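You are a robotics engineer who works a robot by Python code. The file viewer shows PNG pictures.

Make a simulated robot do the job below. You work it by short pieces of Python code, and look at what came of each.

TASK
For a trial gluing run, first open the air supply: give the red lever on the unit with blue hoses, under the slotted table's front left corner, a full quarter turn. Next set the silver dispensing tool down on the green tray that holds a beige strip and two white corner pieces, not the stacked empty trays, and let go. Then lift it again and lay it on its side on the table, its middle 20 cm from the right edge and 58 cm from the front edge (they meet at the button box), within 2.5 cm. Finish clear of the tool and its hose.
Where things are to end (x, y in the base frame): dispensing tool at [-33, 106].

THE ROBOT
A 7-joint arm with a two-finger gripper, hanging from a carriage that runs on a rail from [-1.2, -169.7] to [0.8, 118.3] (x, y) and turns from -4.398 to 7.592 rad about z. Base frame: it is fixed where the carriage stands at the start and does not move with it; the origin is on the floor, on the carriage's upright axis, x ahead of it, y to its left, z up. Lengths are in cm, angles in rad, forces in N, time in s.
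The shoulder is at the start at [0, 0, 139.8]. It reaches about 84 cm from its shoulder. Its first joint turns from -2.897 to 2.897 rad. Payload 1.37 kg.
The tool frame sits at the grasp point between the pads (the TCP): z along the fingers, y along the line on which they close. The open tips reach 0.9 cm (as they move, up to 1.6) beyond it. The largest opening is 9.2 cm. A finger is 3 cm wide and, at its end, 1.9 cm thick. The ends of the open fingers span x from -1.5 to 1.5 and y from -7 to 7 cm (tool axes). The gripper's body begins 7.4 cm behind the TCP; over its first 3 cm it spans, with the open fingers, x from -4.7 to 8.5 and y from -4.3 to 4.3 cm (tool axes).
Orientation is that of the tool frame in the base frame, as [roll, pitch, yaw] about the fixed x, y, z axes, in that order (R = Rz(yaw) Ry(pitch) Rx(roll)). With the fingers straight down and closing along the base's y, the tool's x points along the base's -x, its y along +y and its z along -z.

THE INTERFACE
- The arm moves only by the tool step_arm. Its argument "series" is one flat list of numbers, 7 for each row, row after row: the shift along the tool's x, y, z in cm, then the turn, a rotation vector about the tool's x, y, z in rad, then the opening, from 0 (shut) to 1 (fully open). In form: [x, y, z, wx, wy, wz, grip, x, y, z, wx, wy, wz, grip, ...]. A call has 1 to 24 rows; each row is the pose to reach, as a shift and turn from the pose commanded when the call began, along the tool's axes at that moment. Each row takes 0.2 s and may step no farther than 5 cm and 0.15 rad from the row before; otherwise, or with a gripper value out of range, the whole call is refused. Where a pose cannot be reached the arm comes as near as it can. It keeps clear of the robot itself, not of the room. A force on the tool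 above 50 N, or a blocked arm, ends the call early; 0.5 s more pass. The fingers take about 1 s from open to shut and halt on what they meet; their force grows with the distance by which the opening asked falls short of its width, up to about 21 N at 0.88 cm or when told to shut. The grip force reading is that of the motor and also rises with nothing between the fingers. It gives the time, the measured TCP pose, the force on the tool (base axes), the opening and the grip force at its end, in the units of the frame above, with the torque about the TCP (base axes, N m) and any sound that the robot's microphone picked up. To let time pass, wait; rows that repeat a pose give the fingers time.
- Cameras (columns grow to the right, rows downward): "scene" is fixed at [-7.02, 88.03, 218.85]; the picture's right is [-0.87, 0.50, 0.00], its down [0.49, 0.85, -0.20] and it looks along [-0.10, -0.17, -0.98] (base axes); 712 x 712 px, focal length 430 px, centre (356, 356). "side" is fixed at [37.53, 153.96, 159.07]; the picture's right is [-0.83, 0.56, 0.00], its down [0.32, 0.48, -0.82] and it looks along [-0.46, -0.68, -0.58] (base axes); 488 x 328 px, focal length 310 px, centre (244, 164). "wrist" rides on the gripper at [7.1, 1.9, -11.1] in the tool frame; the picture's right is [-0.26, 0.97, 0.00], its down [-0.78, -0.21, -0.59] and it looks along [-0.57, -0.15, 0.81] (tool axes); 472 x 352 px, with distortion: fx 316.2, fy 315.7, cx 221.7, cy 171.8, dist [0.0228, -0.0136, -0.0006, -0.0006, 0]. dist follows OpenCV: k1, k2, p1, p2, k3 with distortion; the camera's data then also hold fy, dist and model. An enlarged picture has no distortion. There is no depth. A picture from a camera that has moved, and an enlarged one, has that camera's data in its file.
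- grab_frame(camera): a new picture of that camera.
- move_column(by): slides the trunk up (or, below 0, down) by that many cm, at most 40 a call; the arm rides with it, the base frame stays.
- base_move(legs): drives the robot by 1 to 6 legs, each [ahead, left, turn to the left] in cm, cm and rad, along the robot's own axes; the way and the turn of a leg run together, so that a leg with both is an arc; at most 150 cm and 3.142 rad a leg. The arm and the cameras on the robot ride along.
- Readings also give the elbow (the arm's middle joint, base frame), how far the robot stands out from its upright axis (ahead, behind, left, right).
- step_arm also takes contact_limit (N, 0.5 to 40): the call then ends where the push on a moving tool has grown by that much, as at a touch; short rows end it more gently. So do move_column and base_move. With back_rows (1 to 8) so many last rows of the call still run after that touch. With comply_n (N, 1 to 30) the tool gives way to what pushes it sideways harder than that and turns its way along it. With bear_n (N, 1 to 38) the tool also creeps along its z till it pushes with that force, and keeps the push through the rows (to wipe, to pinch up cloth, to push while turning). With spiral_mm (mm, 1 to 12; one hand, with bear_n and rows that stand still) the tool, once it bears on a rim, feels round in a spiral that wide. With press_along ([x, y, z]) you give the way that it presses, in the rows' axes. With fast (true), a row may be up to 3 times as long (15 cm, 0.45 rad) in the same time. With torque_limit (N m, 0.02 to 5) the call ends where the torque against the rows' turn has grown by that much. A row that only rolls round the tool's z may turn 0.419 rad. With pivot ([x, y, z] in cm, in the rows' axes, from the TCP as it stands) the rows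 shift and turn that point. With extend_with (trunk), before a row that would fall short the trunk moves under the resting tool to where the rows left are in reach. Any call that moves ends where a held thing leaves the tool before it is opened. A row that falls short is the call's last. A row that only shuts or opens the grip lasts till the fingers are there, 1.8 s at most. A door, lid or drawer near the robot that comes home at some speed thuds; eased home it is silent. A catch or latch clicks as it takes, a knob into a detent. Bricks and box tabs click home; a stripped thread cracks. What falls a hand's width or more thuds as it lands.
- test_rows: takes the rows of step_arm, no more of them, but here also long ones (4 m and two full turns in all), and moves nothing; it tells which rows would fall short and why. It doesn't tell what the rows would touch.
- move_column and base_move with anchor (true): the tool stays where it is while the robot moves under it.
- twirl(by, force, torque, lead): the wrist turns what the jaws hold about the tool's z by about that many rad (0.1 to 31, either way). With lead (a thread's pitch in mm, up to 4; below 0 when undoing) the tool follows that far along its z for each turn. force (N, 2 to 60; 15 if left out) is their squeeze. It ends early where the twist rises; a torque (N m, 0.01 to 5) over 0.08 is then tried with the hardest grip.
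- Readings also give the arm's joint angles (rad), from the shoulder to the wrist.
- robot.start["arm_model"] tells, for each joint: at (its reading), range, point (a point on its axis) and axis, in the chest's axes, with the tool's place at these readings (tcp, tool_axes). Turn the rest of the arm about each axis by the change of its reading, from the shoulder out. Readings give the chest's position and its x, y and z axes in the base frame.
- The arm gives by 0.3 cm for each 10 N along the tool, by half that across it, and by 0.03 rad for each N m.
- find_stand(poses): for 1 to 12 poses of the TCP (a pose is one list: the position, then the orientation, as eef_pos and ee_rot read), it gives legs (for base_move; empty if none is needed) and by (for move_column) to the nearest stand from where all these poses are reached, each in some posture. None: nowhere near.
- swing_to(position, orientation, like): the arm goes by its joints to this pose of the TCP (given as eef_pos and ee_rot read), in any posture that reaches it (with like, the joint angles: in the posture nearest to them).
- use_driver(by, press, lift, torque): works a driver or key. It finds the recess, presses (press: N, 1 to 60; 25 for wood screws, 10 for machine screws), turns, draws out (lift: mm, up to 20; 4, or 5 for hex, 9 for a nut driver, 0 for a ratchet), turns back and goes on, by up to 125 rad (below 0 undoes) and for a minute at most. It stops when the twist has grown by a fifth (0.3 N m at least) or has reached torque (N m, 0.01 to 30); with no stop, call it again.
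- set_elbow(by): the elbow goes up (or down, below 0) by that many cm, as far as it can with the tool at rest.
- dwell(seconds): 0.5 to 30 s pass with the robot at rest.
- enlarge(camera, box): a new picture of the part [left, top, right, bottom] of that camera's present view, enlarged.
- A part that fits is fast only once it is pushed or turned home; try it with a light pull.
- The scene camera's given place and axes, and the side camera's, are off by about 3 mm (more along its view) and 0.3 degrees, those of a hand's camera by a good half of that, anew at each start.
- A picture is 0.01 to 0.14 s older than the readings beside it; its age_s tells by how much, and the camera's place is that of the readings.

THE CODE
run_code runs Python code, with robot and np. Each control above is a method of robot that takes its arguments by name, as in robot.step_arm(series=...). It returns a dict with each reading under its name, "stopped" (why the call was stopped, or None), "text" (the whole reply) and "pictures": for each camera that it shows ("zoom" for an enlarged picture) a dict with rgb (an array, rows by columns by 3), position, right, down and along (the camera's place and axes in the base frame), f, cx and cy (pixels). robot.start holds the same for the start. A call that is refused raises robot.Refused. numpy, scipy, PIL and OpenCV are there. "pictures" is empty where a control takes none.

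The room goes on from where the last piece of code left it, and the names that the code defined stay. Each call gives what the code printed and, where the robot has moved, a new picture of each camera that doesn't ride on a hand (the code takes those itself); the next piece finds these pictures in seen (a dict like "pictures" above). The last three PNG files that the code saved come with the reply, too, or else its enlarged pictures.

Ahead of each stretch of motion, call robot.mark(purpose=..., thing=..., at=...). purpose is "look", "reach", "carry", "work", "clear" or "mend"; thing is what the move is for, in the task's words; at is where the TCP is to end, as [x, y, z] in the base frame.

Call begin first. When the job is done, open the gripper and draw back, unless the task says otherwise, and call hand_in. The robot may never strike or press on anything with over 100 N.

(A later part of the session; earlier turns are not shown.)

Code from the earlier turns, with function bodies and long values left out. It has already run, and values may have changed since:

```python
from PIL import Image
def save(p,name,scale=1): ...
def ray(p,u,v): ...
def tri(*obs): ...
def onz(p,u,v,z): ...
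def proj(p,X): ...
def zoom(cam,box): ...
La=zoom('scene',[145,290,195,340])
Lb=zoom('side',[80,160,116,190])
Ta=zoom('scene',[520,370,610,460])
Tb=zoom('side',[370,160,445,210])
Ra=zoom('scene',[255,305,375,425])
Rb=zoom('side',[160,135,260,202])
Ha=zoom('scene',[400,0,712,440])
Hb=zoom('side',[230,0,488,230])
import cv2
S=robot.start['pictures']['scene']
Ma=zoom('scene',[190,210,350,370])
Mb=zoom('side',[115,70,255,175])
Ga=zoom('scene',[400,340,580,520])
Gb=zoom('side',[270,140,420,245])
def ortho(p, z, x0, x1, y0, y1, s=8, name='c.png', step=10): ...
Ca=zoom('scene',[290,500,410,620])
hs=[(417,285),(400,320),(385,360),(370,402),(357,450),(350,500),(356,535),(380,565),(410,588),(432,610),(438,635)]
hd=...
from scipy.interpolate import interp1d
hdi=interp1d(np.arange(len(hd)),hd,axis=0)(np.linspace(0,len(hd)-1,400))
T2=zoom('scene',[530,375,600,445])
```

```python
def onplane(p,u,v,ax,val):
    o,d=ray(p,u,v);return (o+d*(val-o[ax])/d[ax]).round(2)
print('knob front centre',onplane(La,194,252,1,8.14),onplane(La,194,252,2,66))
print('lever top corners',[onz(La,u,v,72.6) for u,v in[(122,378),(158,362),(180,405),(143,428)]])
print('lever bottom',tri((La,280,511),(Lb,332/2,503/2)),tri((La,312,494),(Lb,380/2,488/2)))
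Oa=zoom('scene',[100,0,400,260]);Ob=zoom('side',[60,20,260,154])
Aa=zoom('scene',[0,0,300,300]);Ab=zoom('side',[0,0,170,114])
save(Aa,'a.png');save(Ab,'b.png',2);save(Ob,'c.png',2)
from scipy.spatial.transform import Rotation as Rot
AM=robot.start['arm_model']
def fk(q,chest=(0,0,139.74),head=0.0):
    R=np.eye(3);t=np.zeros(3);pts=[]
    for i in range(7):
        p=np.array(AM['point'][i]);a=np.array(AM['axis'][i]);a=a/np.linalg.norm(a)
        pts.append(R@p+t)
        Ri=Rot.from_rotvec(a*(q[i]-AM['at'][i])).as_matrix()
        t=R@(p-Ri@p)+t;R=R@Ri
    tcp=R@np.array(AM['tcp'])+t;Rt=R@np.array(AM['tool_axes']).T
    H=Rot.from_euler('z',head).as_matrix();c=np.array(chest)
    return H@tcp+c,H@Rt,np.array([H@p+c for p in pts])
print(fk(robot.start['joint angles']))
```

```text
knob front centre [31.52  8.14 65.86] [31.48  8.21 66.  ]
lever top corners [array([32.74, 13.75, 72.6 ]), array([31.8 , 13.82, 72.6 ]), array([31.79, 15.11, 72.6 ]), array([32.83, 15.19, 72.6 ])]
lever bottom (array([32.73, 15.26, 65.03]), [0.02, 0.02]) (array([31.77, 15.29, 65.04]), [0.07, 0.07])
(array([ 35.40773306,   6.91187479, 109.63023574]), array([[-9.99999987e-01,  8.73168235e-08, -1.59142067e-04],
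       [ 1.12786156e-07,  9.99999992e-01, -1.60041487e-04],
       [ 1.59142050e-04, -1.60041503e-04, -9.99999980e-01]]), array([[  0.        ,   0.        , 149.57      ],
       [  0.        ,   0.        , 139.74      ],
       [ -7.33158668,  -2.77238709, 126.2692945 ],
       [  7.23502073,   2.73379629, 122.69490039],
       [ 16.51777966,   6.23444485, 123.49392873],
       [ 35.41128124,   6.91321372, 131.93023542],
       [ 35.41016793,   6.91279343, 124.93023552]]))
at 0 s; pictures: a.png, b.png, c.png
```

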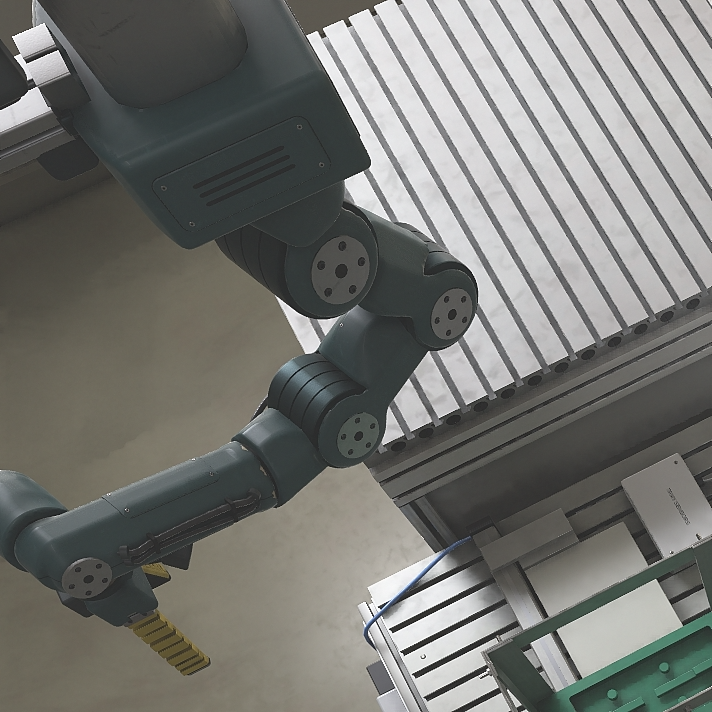

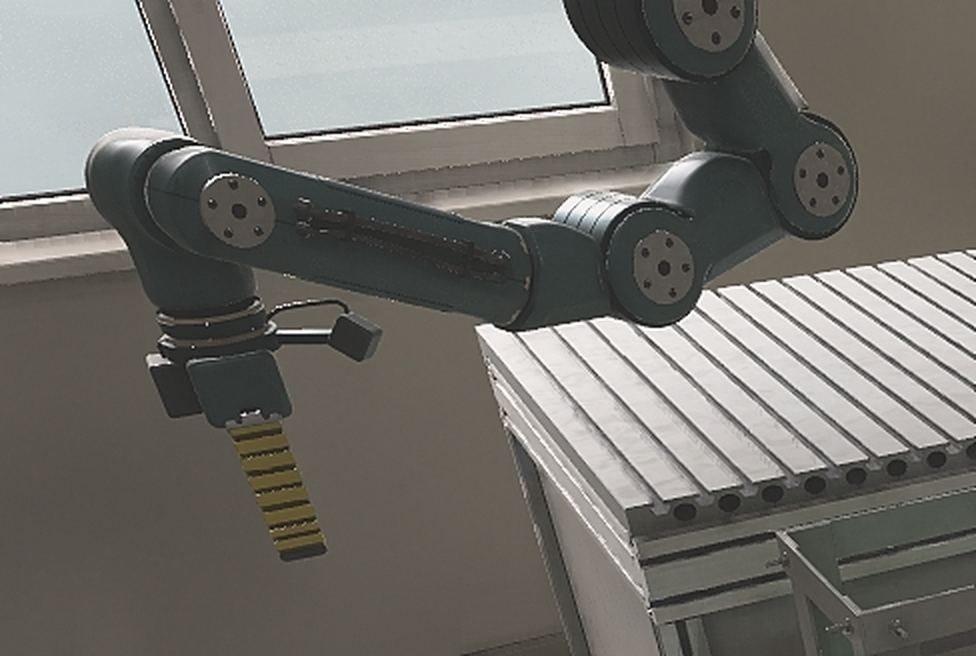

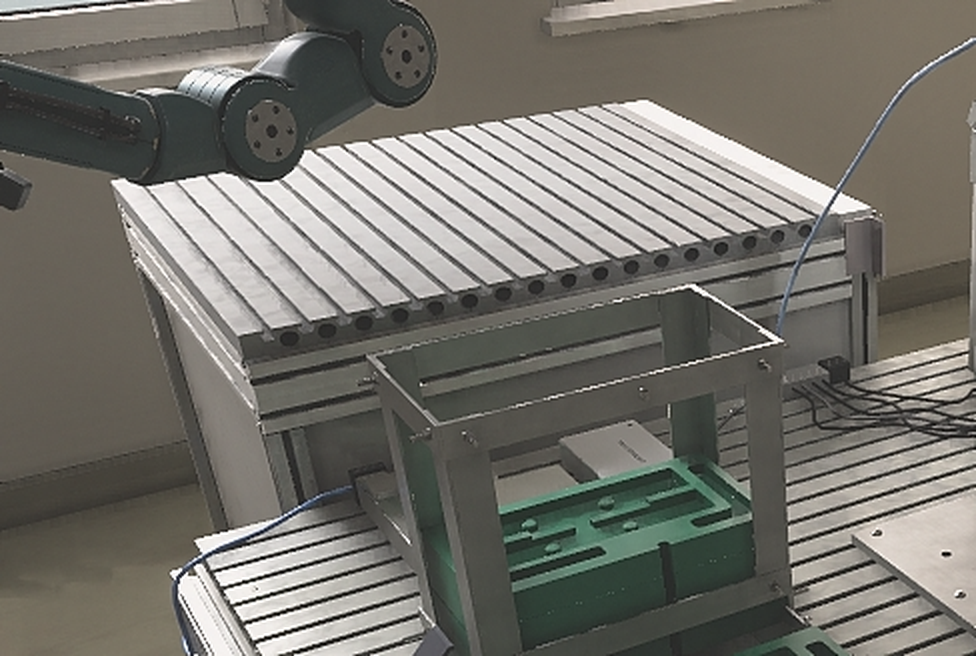

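```python
print('other table corner',tri((Aa,377,449),(Ob,240/2,335/2)))
def Rof(r): return Rot.from_euler('xyz',r['ee_rot']).as_matrix()
def Rdown(yaw_deg):
    a=np.radians(yaw_deg);x=np.array([np.cos(a),np.sin(a),0]);z=np.array([0,0,-1.]);return np.stack([x,np.cross(z,x),z],1)
def Rax(ax,deg): return Rot.from_euler(ax,deg,degrees=True).as_matrix()
cur={'p':np.array(robot.start['eef_pos']),'R':Rof(robot.start),'g':1.0,'r':robot.start}
def sync(r):
    cur['p']=np.array(r['eef_pos'],float);cur['R']=Rof(r);cur['r']=r
def rows(poses):
    out=[]
    for p,R,g in poses:
        out+=list(cur['R'].T@(np.array(p)-cur['p']))+list(Rot.from_matrix(cur['R'].T@R).as_rotvec())+[float(np.clip(g,0,1))]
    return [float(x) for x in out]
def check(poses):
    p0,R0=cur['p'],cur['R'];m=[0,0]
    for p,R,g in poses:
        m=[max(m[0],np.linalg.norm(np.array(p)-p0)),max(m[1],Rot.from_matrix(R0.T@R).magnitude())];p0,R0=np.array(p),R
    return len(poses),np.round(m,3)
def brief(r):
    print({k:r.get(k) for k in('stopped','t','eef_pos','ee_rot','contact_force','ft_torque','width','gripper_force','joint angles','elbow','chest position','robot x, y, heading')})
    extra=[l for l in r['text'].split('\n') if l.split(':')[0] not in('t','eef_pos','ee_rot','contact_force','ft_torque','width','gripper_force','joint angles','elbow','chest position','robot x, y, heading','chest axes','stands out','trunk travel left (down, up)')]
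    if extra: print(extra)
def go(poses,**kw):
    r=robot.step_arm(series=rows(poses),**kw)
    if r['stopped']: sync(r)
    else: cur['p']=np.array(poses[-1][0],float);cur['R']=poses[-1][1];cur['r']=r
    cur['g']=poses[-1][2]
    brief(r);return r
def ease(n,a=0.2):
    # trapezoid speed profile, n samples in (0,1]
    t=np.linspace(0,1,n*20+1);v=np.minimum(1,np.minimum(t,1-t)/a) if a>0 else np.ones_like(t)
    s=np.concatenate([[0],np.cumsum((v[1:]+v[:-1])/2)]);s/=s[-1];return s[20::20]
RL=Rax('y',20)@Rdown(0)
print(RL.round(2))
P1=np.array([36.2,14.5,94.0])
path1=[(cur['p']+(P1-cur['p'])*s,Rax('y',20*s*s)@Rdown(180+179.8*s),1+(0.4-1)*s) for s in ease(24,0.08)]
print(check(path1))
print(robot.test_rows(series=rows(path1))['text'])
```

```text
other table corner (array([  8.03, -10.18,  98.8 ]), [1.07, 1.07])
[[ 0.94  0.   -0.34]
 [ 0.   -1.    0.  ]
 [-0.34  0.   -0.94]]
(24, array([0.789, 0.145]))
every row is in reach
at 0 s; pictures: scene, side
```

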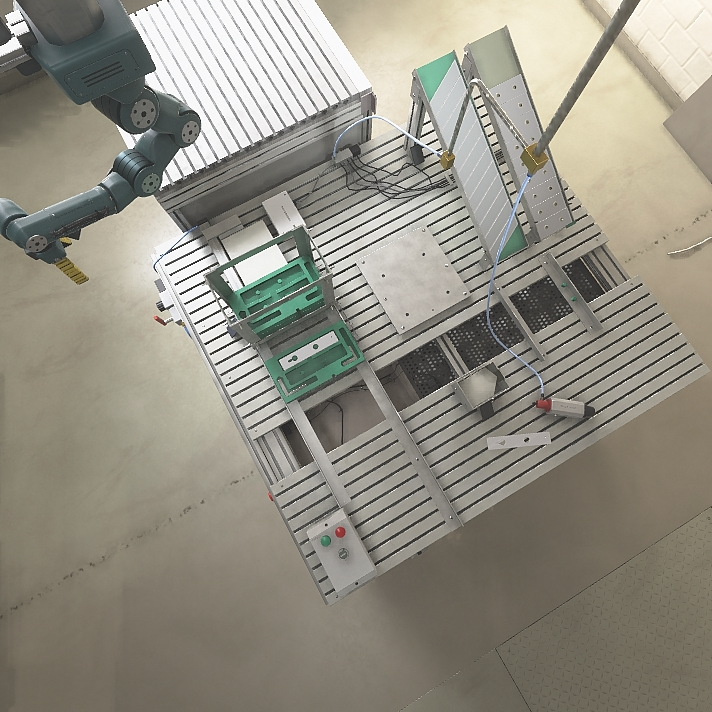

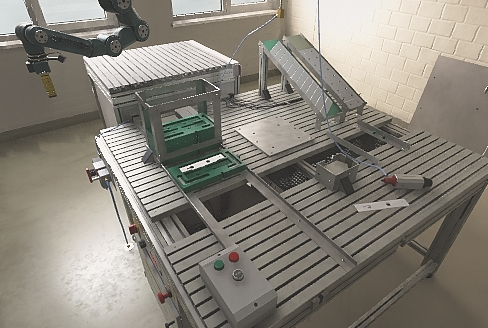

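```python
P1=np.array([34.8,14.5,90.0])
path1=[(cur['p']+(P1-cur['p'])*s,Rax('y',20*s*s)@Rdown(180+179.8*s),1+(0.45-1)*s) for s in ease(24,0.08)]
t=robot.test_rows(series=rows(path1))['text'];print(t)
if 'every row' in t:
    robot.mark(purpose='reach',thing='red lever',at=[32.6,14.5,72.0])
    r=go(path1)
    print(fk(r['joint angles'],r['chest position'])[2].round(1))
    W1=robot.grab_frame(camera='wrist')['pictures']['wrist'];save(W1,'a.png',2)
    print(proj(W1,[32.3,14.5,72.7]),proj(W1,[28,14.5,66]))
```

```text
every row is in reach
{'stopped': None, 't': 5.3, 'eef_pos': [35.03, 14.54, 90.01], 'ee_rot': [3.14, 0.347, -0.005], 'contact_force': [-0.6, 0.2, 0.2], 'ft_torque': [-0.03, 0.01, 0.0], 'width': 4.34, 'gripper_force': 2.5, 'joint angles': [-0.463, 0.068, 0.946, 0.435, 0.155, -1.759, -2.669], 'elbow': [14.22, 7.21, 119.21], 'chest position': [-0.01, -0.05, 139.74], 'robot x, y, heading': [-0.41, -0.06, 0.002]}
["joints allow a turn about the tool's z of: [5.585, -0.349]"]
[[ -0.   -0.  149.6]
 [ -0.   -0.  139.7]
 [  0.9   0.4 124.2]
 [ 14.4   7.2 118.9]
 [ 22.3  11.1 114.3]
 [ 42.5  14.5 111. ]
 [ 40.1  14.5 104.4]]
[208.1   5.1] [215.8  11.2]
at 5 s; pictures: scene, side, a.png
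```

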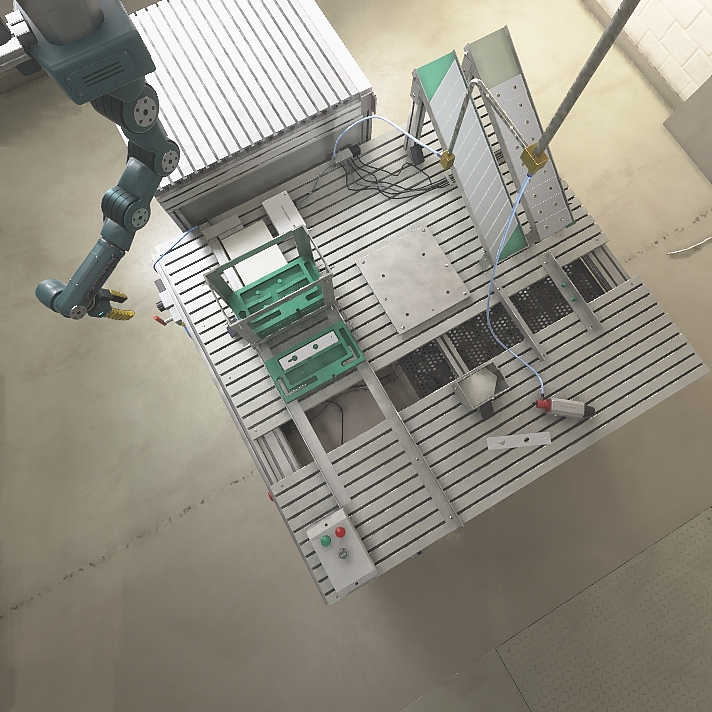

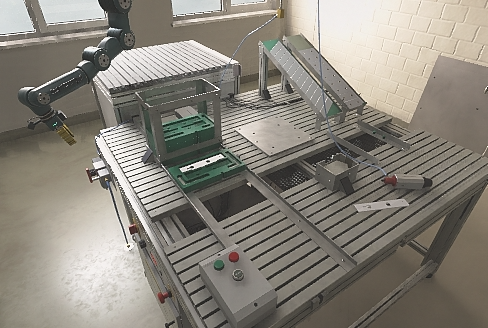

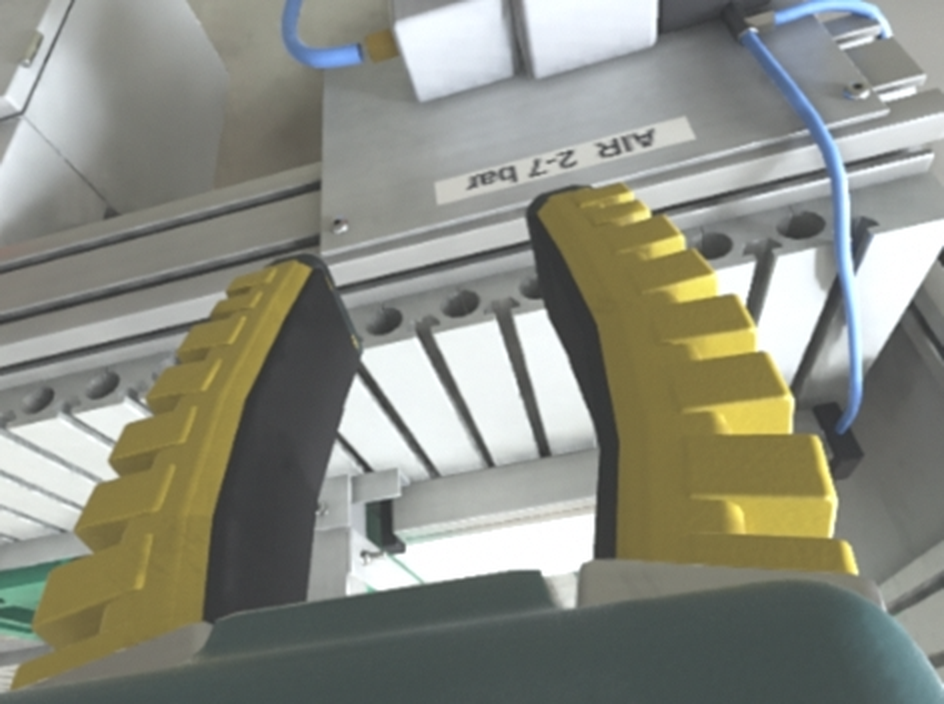

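```python
print({a:b for a,b in W1.items() if a!='rgb'})
for X in [(28.09,17.42,68.2),(28.02,11.79,68.1),(28.58,11.22,69.0),(28.5,5.06,68.95),(23.3,17.42,68.2)]: print(X,proj(W1,X)*2)
print('plate screw',tri((W1,338/2,226/2),(Lb,708/2,120/2)))
print('valve top rear +y',tri((W1,420/2,102/2),(Lb,742/2,298/2)))
print('valve top front +y',tri((W1,393/2,25/2),(Lb,535/2,366/2),(La,428,460)))
W1=robot.grab_frame(camera='wrist')['pictures']['wrist'];save(W1,'a.png',2)
print({a:b for a,b in W1.items() if a!='rgb'})
save(zoom('scene',[70,270,150,350]),'b.png');save(zoom('side',[15,85,105,155]),'c.png',2)
```

```text
{'position': array([45.35, 12.34, 97.94]), 'right': array([-0.2494, -0.9642,  0.0893]), 'down': array([-0.5314,  0.2133,  0.8199]), 'along': array([-0.8096,  0.157 , -0.5656]), 'f': 316.2, 'cx': 221.7, 'cy': 171.8, 'fy': 315.7, 'dist': array([ 0.0228, -0.0136, -0.0006, -0.0006,  0.    ]), 'model': 'radial', 'age_s': 0.125}
(28.09, 17.42, 68.2) [378.4  61.2]
(28.02, 11.79, 68.1) [488.2  28.6]
(28.58, 11.22, 69.0) [500.2  24.2]
(28.5, 5.06, 68.95) [632.4 -14. ]
(23.3, 17.42, 68.2) [406.8 137.4]
plate screw (array([23.87, 21.04, 74.92]), [0.35, 0.35])
valve top rear +y (array([23.88, 16.15, 67.05]), [0.44, 0.44])
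valve top front +y (array([28.4 , 16.45, 67.03]), [0.46, 0.59, 0.38])
{'position': array([45.35, 12.34, 97.94]), 'right': array([-0.2494, -0.9642,  0.0893]), 'down': array([-0.5314,  0.2133,  0.8199]), 'along': array([-0.8096,  0.157 , -0.5656]), 'f': 316.2, 'cx': 221.7, 'cy': 171.8, 'fy': 315.7, 'dist': array([ 0.0228, -0.0136, -0.0006, -0.0006,  0.    ]), 'model': 'radial', 'age_s': 0.125}
at 5 s; pictures: a.png, b.png, c.png
```

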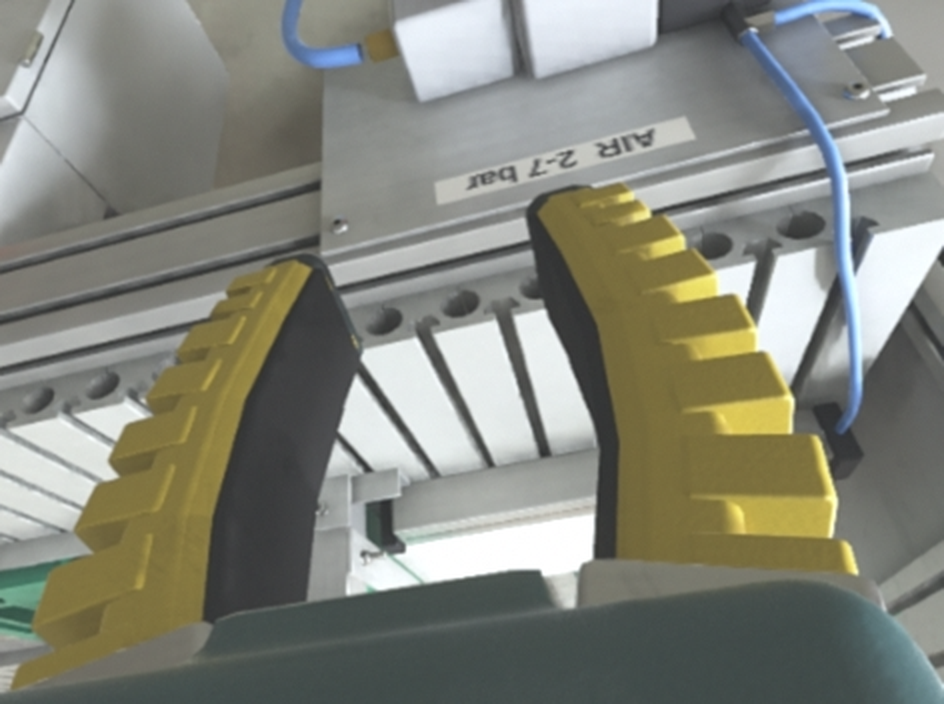

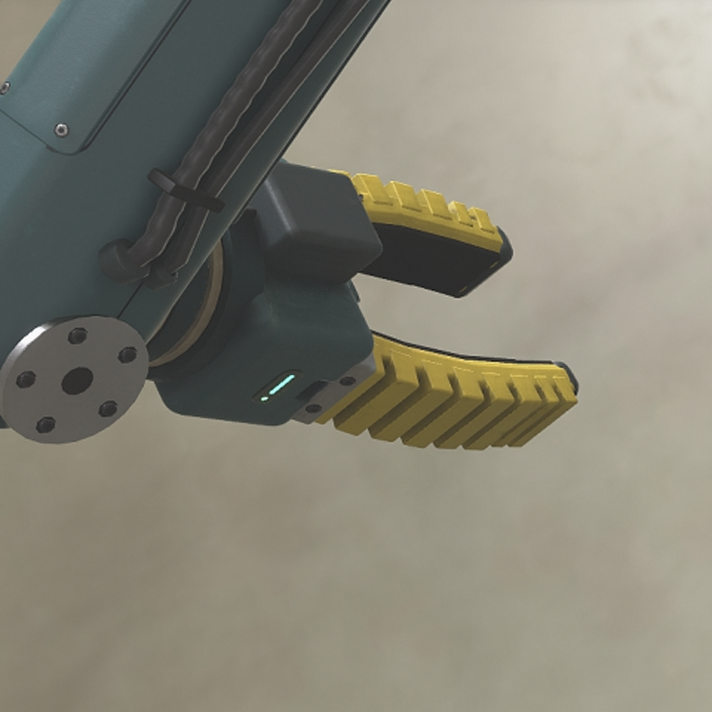

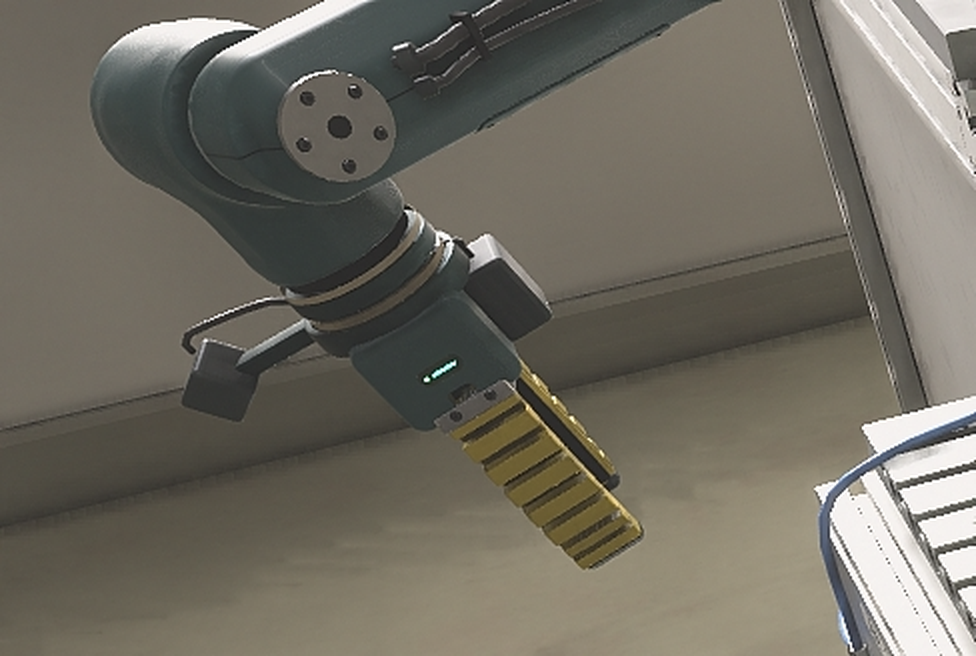

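```python
G1a=zoom('scene',[100,290,145,335]);G1b=zoom('side',[50,120,86,150]);r1=r
r=robot.move_column(by=-12);brief(r);sync(r)
W2=robot.grab_frame(camera='wrist')['pictures']['wrist'];save(W2,'a.png',2)
W2z=zoom('wrist',[130,20,370,199]);save(W2z,'b.png',2)
G2b=zoom('side',[55,135,125,190]);G2a=zoom('scene',[125,285,185,345]);save(G2a,'c.png')
```

```text
{'stopped': None, 't': 7.2, 'eef_pos': [34.89, 14.46, 78.03], 'ee_rot': [3.141, 0.347, -0.005], 'contact_force': [-0.2, -0.1, -0.2], 'ft_torque': [0.02, 0.01, 0.0], 'width': 4.34, 'gripper_force': 2.7, 'joint angles': [-0.461, 0.07, 0.92, 0.469, 0.155, -1.77, -2.669], 'elbow': [14.54, 7.07, 106.57], 'chest position': [-0.02, -0.03, 127.88], 'robot x, y, heading': [-0.41, -0.06, 0.002]}
at 7 s; pictures: scene, side, a.png, b.png, c.png
```

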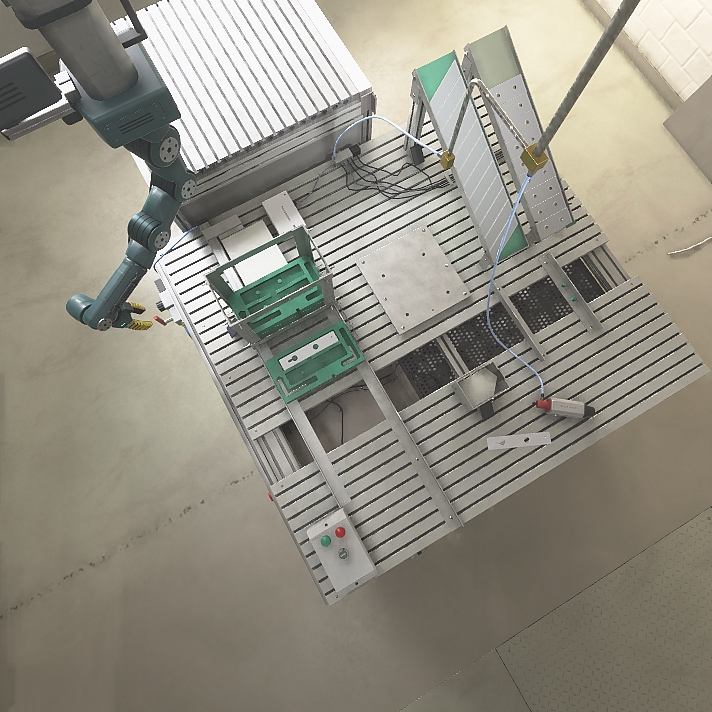

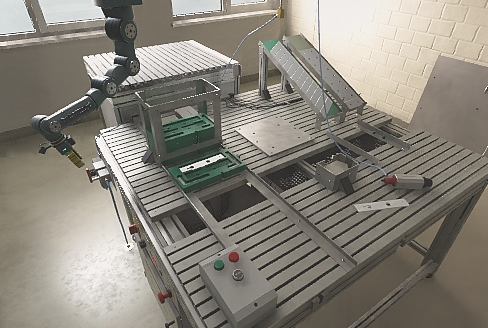

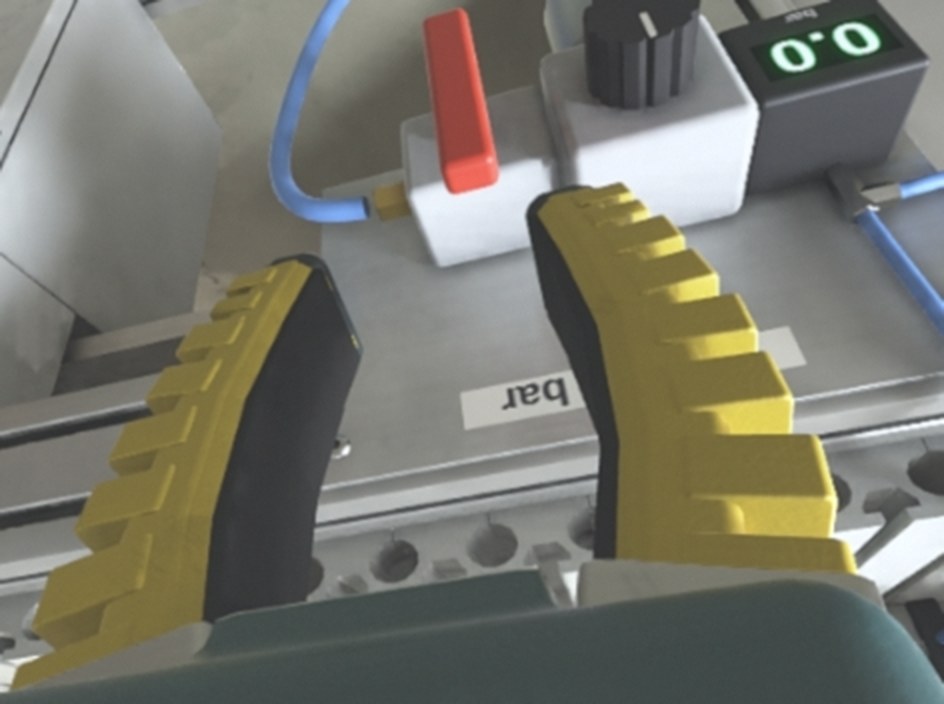

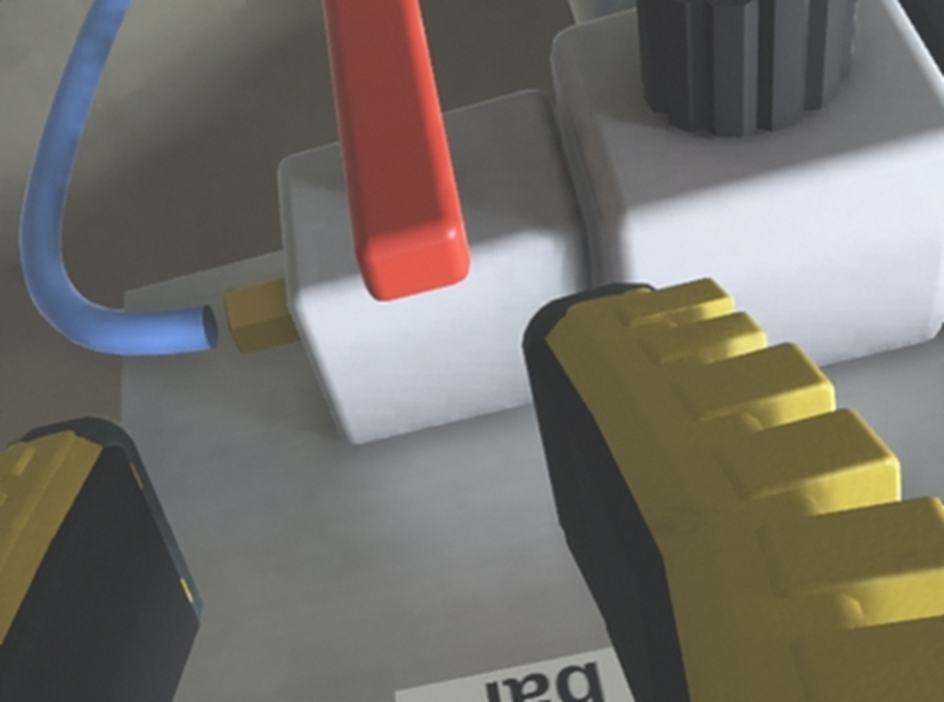

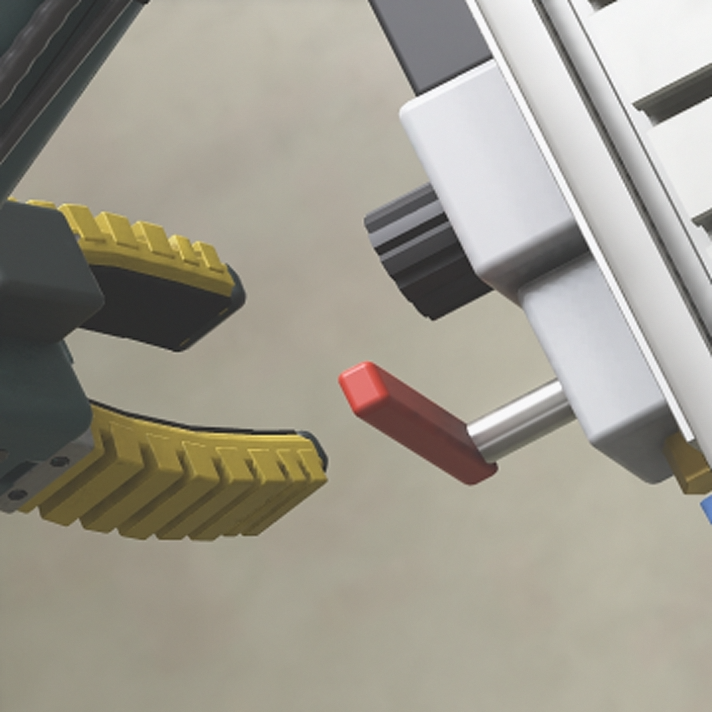

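```python
from scipy.optimize import least_squares
pts={
'levtop':[('s',La,149,392),('d',Lb,249/2,200/2),('w',W2z,414/2,266/2)],
'vrear':[('w',W1,420/2,102/2),('w',W2,441/2,267/2),('d',Lb,742/2,298/2)],
'vfront':[('w',W1,393/2,25/2),('w',W2z,296/2,312/2),('s',La,428,460),('d',Lb,535/2,366/2)],
'screw':[('w',W1,338/2,226/2),('w',W2,340/2,447/2),('d',Lb,708/2,120/2)],
'rrear':[('w',W1,656/2,43/2),('w',W2,741/2,211/2),('d',Lb,590/2,12/2)],
'rfront':[('w',W2,755/2,105/2),('s',La,196,60),('d',Lb,375/2,78/2)],
'lab1':[('w',W1,434/2,182/2),('w',W2,460/2,393/2)],
'lab2':[('w',W1,438/2,205/2),('w',W2,465/2,429/2)],
'levbot':[('w',W2,424/2,18/2),('s',La,280,511),('d',Lb,332/2,503/2)],
'tip':[('s',Ta,97,264),('d',Tb,72,134.5)],
'sh':[('s',Ta,201,528),('d',Tb,421/2,545/2)],
'th':[('s',Ra,452,189),('d',Rb,581/2,212/2)],
'm1':[('s',Ma,183,523),('d',Mb,268/2,232/2)],
'm2':[('s',Ma,633,279),('d',Mb,708/2,123/2)],
'rs':[('s',Ga,68,472),('d',Gb,101,253)],
'ho':[('s',Ga,290,274),('d',Gb,215,111)],
}
def adj(p,d,kind):
    q=dict(p);B=np.stack([p['right'],p['down'],p['along']],1)
    B2=B@Rot.from_rotvec(d[3:]).as_matrix()
    q['position']=np.array(p['position'])+B@d[:3];q['right'],q['down'],q['along']=B2.T
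    return q
def bundle(pts,fixed={}):
    names=list(pts);X0=np.array([tri(*[o[1:] for o in pts[n]])[0] if n not in fixed else fixed[n] for n in names])
    sig=np.array([.3,.3,.5,.0052,.0052,.0052]*2+[.17,.17,.25,.003,.003,.003])
    def res(x):
        d={'s':x[:6],'d':x[6:12],'w':x[12:18]};X=x[18:].reshape(-1,3);e=list(x[:18]/sig)
        for n,P in zip(names,X):
            for k,p,u,v in pts[n]:
                o,dd=ray(adj(p,d[k],k),u,v);e+=list(np.cross(P-o,dd)/0.08)
            if n in fixed: e+=list((P-fixed[n])/0.1)
        return np.array(e)
    s=least_squares(res,np.concatenate([np.zeros(18),X0.ravel()]),x_scale=np.concatenate([sig,np.ones(X0.size)*.3]))
    C=np.linalg.inv(s.jac.T@s.jac);sd=np.sqrt(np.diag(C))[18:].reshape(-1,3)
    print('cost',s.cost,(s.x[:18]/sig).round(1))
    X=s.x[18:].reshape(-1,3)
    for n,a,b,c in zip(names,X0,X,sd): print(n,a,b.round(2),c.round(2))
    return {'s':s.x[:6],'d':s.x[6:12],'w':s.x[12:18]},dict(zip(names,X))
for n in('vrear','vfront','screw','rrear','lab1','lab2'): print(n,tri(*[o[1:] for o in pts[n] if o[0]=='w']))
cal,PX=bundle(pts)
save(G2b,'a.png',2);save(G1a,'b.png');save(G1b,'c.png',2)
```

```text
vrear (array([24.92, 16.22, 67.8 ]), [0.08, 0.08])
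vfront (array([29.8 , 16.18, 68.66]), [0.08, 0.08])
screw (array([24.7 , 20.98, 75.3 ]), [0.06, 0.06])
rrear (array([24.95,  4.  , 68.65]), [0.11, 0.11])
lab1 (array([24.81, 16.04, 74.12]), [0.12, 0.12])
lab2 (array([24.65, 16.03, 75.57]), [0.14, 0.14])
cost 15.11428979308784 [-0.4 -0.1 -0.   0.3 -0.8 -0.7 -0.3 -0.1 -0.1 -0.5 -0.9  0.1 -0.1  0.1
  0.5 -1.1 -1.4 -1.4]
levtop [32.47 13.75 71.79] [33.17 13.79 72.24] [0.24 0.19 0.23]
vrear [23.94 16.29 67.06] [24.57 16.49 67.57] [0.25 0.19 0.24]
vfront [28.4  16.51 67.08] [28.99 16.59 67.68] [0.24 0.19 0.24]
screw [23.92 21.17 74.95] [24.55 21.18 75.3 ] [0.24 0.19 0.21]
rrear [23.83  3.54 67.68] [24.65  4.16 68.39] [0.26 0.21 0.26]
rfront [28.77  3.97 67.78] [29.51  4.25 68.34] [0.25 0.21 0.26]
lab1 [24.81 16.04 74.12] [24.63 16.24 74.08] [0.35 0.2  0.29]
lab2 [24.65 16.03 75.57] [24.48 16.21 75.54] [0.34 0.2  0.28]
levbot [33.05 14.4  63.96] [33.68 14.48 64.49] [0.24 0.19 0.25]
tip [-61.41 104.79  83.16] [-61.38 104.15  82.4 ] [0.47 0.36 0.47]
sh [-59.87 115.78  80.96] [-59.87 115.19  80.18] [0.49 0.36 0.5 ]
th [-17.26  54.32  83.17] [-16.78  53.62  82.6 ] [0.26 0.26 0.3 ]
m1 [  6.32  45.43 109.45] [  6.89  44.91 109.17] [0.2  0.21 0.22]
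m2 [-24.28  45.39 109.41] [-23.85  44.7  108.99] [0.24 0.26 0.26]
rs [-21.31 101.48  80.93] [-21.05 100.98  80.31] [0.32 0.28 0.38]
ho [-42.94  96.75  88.46] [-42.77  96.16  87.82] [0.37 0.31 0.39]
at 7 s; pictures: a.png, b.png, c.png
```

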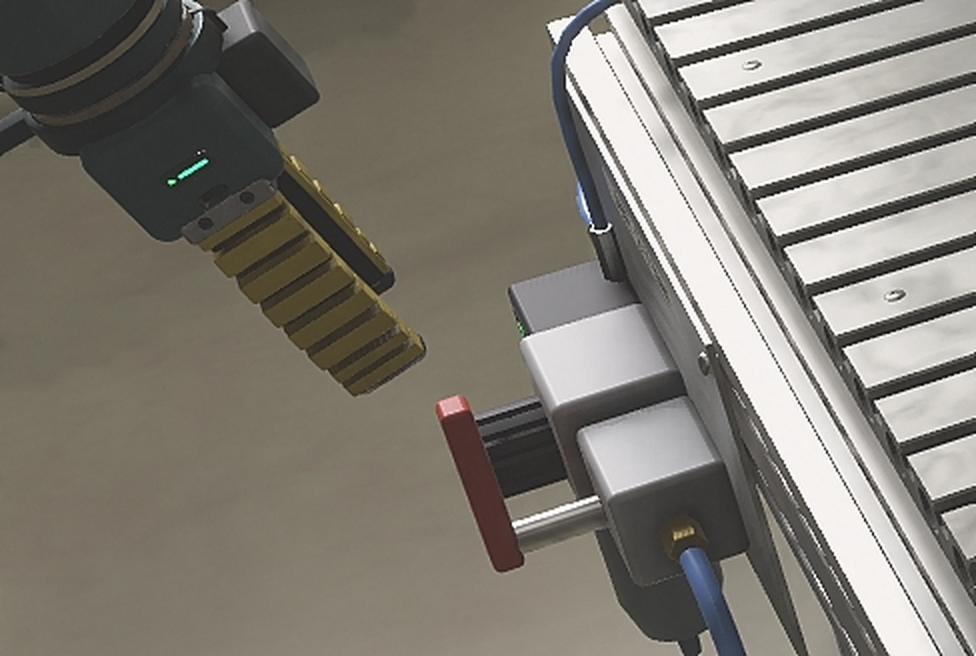

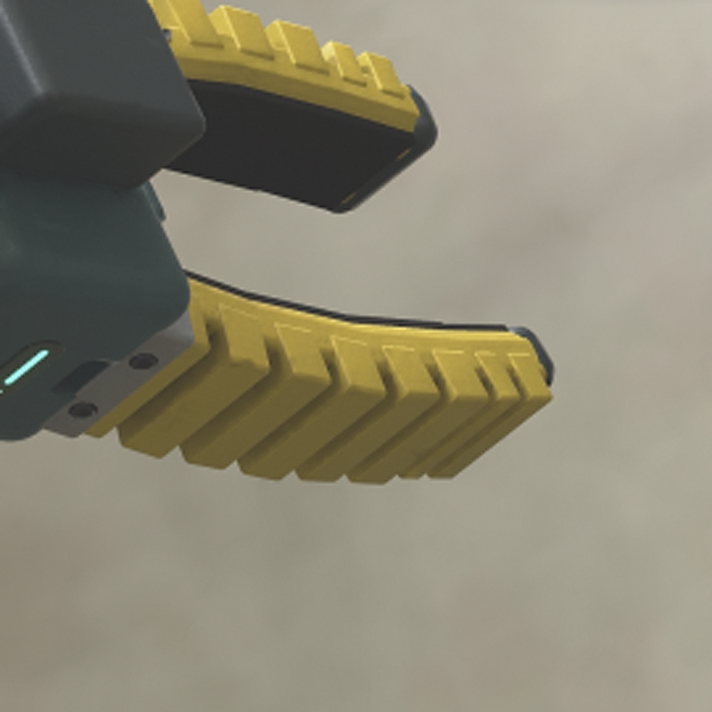

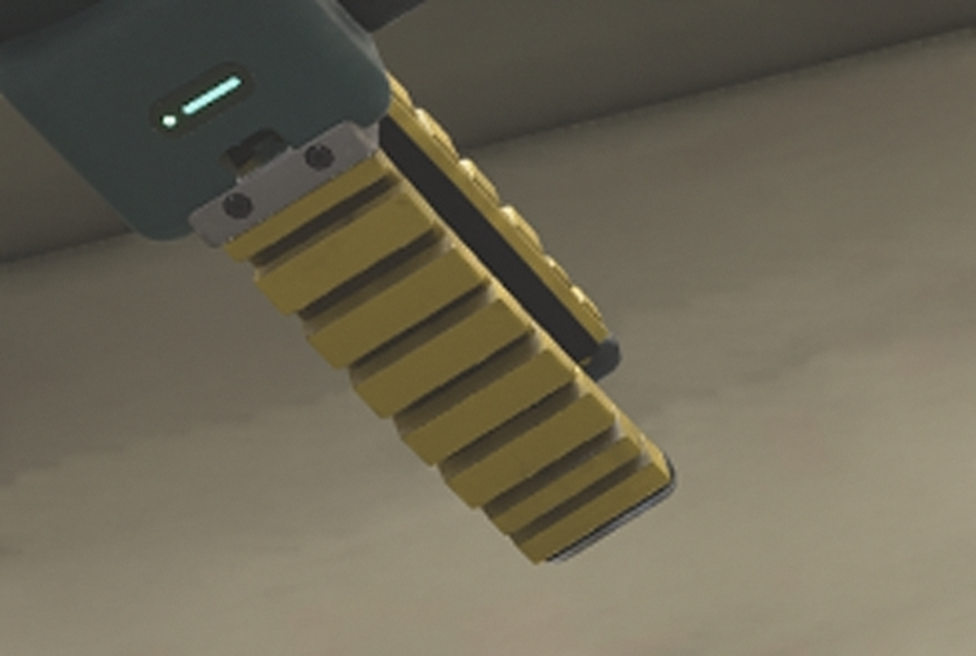

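```python
def intool(r,X): return (Rof(r).T@(np.array(X)-r['eef_pos'])).round(2)
r2=cur['r']
for nm,rr,a,b in [('scr',r1,(G1a,82,410),(G1b,237/2,206/2)),('scr',r1,(G1a,143,361),(G1b,319/2,156/2)),('scr',r2,(G2a,17,495),(G2b,205/2,222/2)),('scr',r2,(G2a,60,462),(G2b,246/2,197/2)),
  ('rib corner in',r1,(G1a,551,394),(G1b,668/2,484/2)),('rib corner out',r1,(G1a,454,478),(G1b,538/2,563/2)),('-y tip',r1,(G1a,436,133),(G1b,620/2,358/2)),('-y rib',r1,(G1a,393,58),(G1b,590/2,297/2))]:
    X,e=tri(a,b);X2,e2=tri((adj(a[0],cal['s'],0),)+a[1:],(adj(b[0],cal['d'],0),)+b[1:])
    print(nm,intool(rr,X),e,'cal',intool(rr,X2),e2)
# wrist: finger outline in tool frame, on the +x side face (x=1.5)
def wtool(p,r,u,v,x):
    o,d=ray(p,u,v);o=Rof(r).T@(o-r['eef_pos']);d=Rof(r).T@d;return (o+d*(x-o[0])/d[0]).round(2)
for u,v in[(312,268),(310,254),(328,270),(246,398),(207,615),(538,212),(527,212),(555,190),(597,325),(618,555),(272,266),(625,184)]: print((u,v),wtool(W2,r2,u/2,v/2,1.5),wtool(adj(W2,cal['w'],0),r2,u/2,v/2,1.5))
for u,v in[(362,350),(543,300)]: print((u,v),wtool(W2,r2,u/2,v/2,-1.5))
```

```text
scr [ 0.05 -4.83 -8.47] [0.04, 0.04] cal [ 0.93 -4.31 -8.54] [0.02, 0.02]
scr [-1.61 -4.85 -8.48] [0.04, 0.04] cal [-0.74 -4.31 -8.55] [0.02, 0.02]
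scr [ 0.05 -4.97 -8.71] [0.04, 0.04] cal [ 0.98 -4.38 -8.72] [0.01, 0.01]
scr [-1.56 -4.95 -8.66] [0.02, 0.02] cal [-0.63 -4.36 -8.67] [0.0, 0.0]
rib corner in [-2.16 -4.68  0.69] [0.03, 0.03] cal [-1.25 -4.08  0.69] [0.01, 0.01]
rib corner out [ 0.58 -4.89  0.55] [0.03, 0.03] cal [ 1.49 -4.31  0.54] [0.01, 0.01]
-y tip [-2.23  1.53  0.93] [0.03, 0.03] cal [-1.29  2.17  0.93] [0.02, 0.02]
-y rib [-2.46  3.04  0.3 ] [0.07, 0.07] cal [-1.52  3.7   0.29] [0.08, 0.08]
(312, 268) [ 1.5  -2.54  0.54] [ 1.5  -2.58  0.37]
(310, 254) [ 1.5  -2.72  1.24] [ 1.5  -2.75  1.05]
(328, 270) [ 1.5  -2.14  0.27] [ 1.5  -2.18  0.11]
(246, 398) [ 1.5  -2.94 -3.49] [ 1.5  -2.95 -3.58]
(207, 615) [ 1.5  -2.36 -7.27] [ 1.5  -2.36 -7.28]
(538, 212) [1.5  2.26 0.56] [1.5  2.13 0.43]
(527, 212) [1.5  2.05 0.68] [1.5  1.93 0.54]
(555, 190) [1.5  2.71 1.38] [1.5  2.58 1.23]
(597, 325) [ 1.5   2.62 -3.55] [ 1.5   2.52 -3.6 ]
(618, 555) [ 1.5   2.09 -7.34] [ 1.5   2.02 -7.32]
(272, 266) [ 1.5  -3.58  1.11] [ 1.5  -3.6   0.92]
(625, 184) [1.5  4.03 0.84] [1.5  3.87 0.72]
(362, 350) [-1.5  -2.61  1.56]
(543, 300) [-1.5   2.02  1.99]
at 7 s; pictures: none, as the robot has not moved
```

```python
Y0,Z0=13.82,65.5
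def lever_pose(phi,s,psi,w=2.2,th=20,r=5.3,xf=33.55):
    f=np.radians(phi);e=np.array([0,s*np.sin(f),np.cos(f)]);n=np.array([0,s*np.cos(f),-np.sin(f)])
    C=np.array([xf,Y0,Z0])+r*e-1.3*n
    R=Rax('x',-s*psi)@Rax('y',th)@Rdown(0)
    return C-R@np.array([-0.65,s*(w/2+0.55),0.55]),R
pA,RA=lever_pose(-3.8,-1,0);pA[1]=Y0;print(pA,lever_pose(90,-1,30)[0])
robot.mark(purpose='reach',thing='red lever',at=[float(x) for x in pA.round(2)])
r=robot.move_column(by=-6.0);brief(r);sync(r)
gL=0.22
path=[(cur['p']+(pA-cur['p'])*s,RA,0.45+(gL-0.45)*s*s) for s in ease(4,0.3)]
r=go(path)
W3=robot.grab_frame(camera='wrist')['pictures']['wrist'];save(W3,'a.png',2)
G3b=zoom('side',[66,145,121,190]);G3a=zoom('scene',[135,295,185,345]);save(G3a,'b.png');save(G3b,'c.png',2)
```

```text
[34.34891128 13.82       70.99670956] [34.34891128  6.94379916 66.23005994]
{'stopped': None, 't': 8.6, 'eef_pos': [34.88, 14.56, 72.1], 'ee_rot': [3.141, 0.347, -0.005], 'contact_force': [-0.2, -0.4, 0.4], 'ft_torque': [0.0, 0.0, -0.02], 'width': 4.34, 'gripper_force': 2.6, 'joint angles': [-0.461, 0.072, 0.913, 0.473, 0.155, -1.768, -2.669], 'elbow': [14.39, 7.01, 100.78], 'chest position': [-0.04, 0.14, 122.05], 'robot x, y, heading': [-0.41, -0.06, 0.002]}
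{'stopped': None, 't': 9.7, 'eef_pos': [34.45, 13.85, 70.93], 'ee_rot': [3.141, 0.348, 0.004], 'contact_force': [-1.1, -0.7, 0.4], 'ft_torque': [-0.01, -0.02, 0.02], 'width': 2.18, 'gripper_force': 3.2, 'joint angles': [-0.456, 0.052, 0.902, 0.476, 0.152, -1.745, -2.688], 'elbow': [14.19, 6.72, 100.49], 'chest position': [-0.05, 0.14, 122.05], 'robot x, y, heading': [-0.41, -0.06, 0.002]}
["joints allow a turn about the tool's z of: [5.585, -0.175]"]
at 10 s; pictures: scene, side, a.png, b.png, c.png
```

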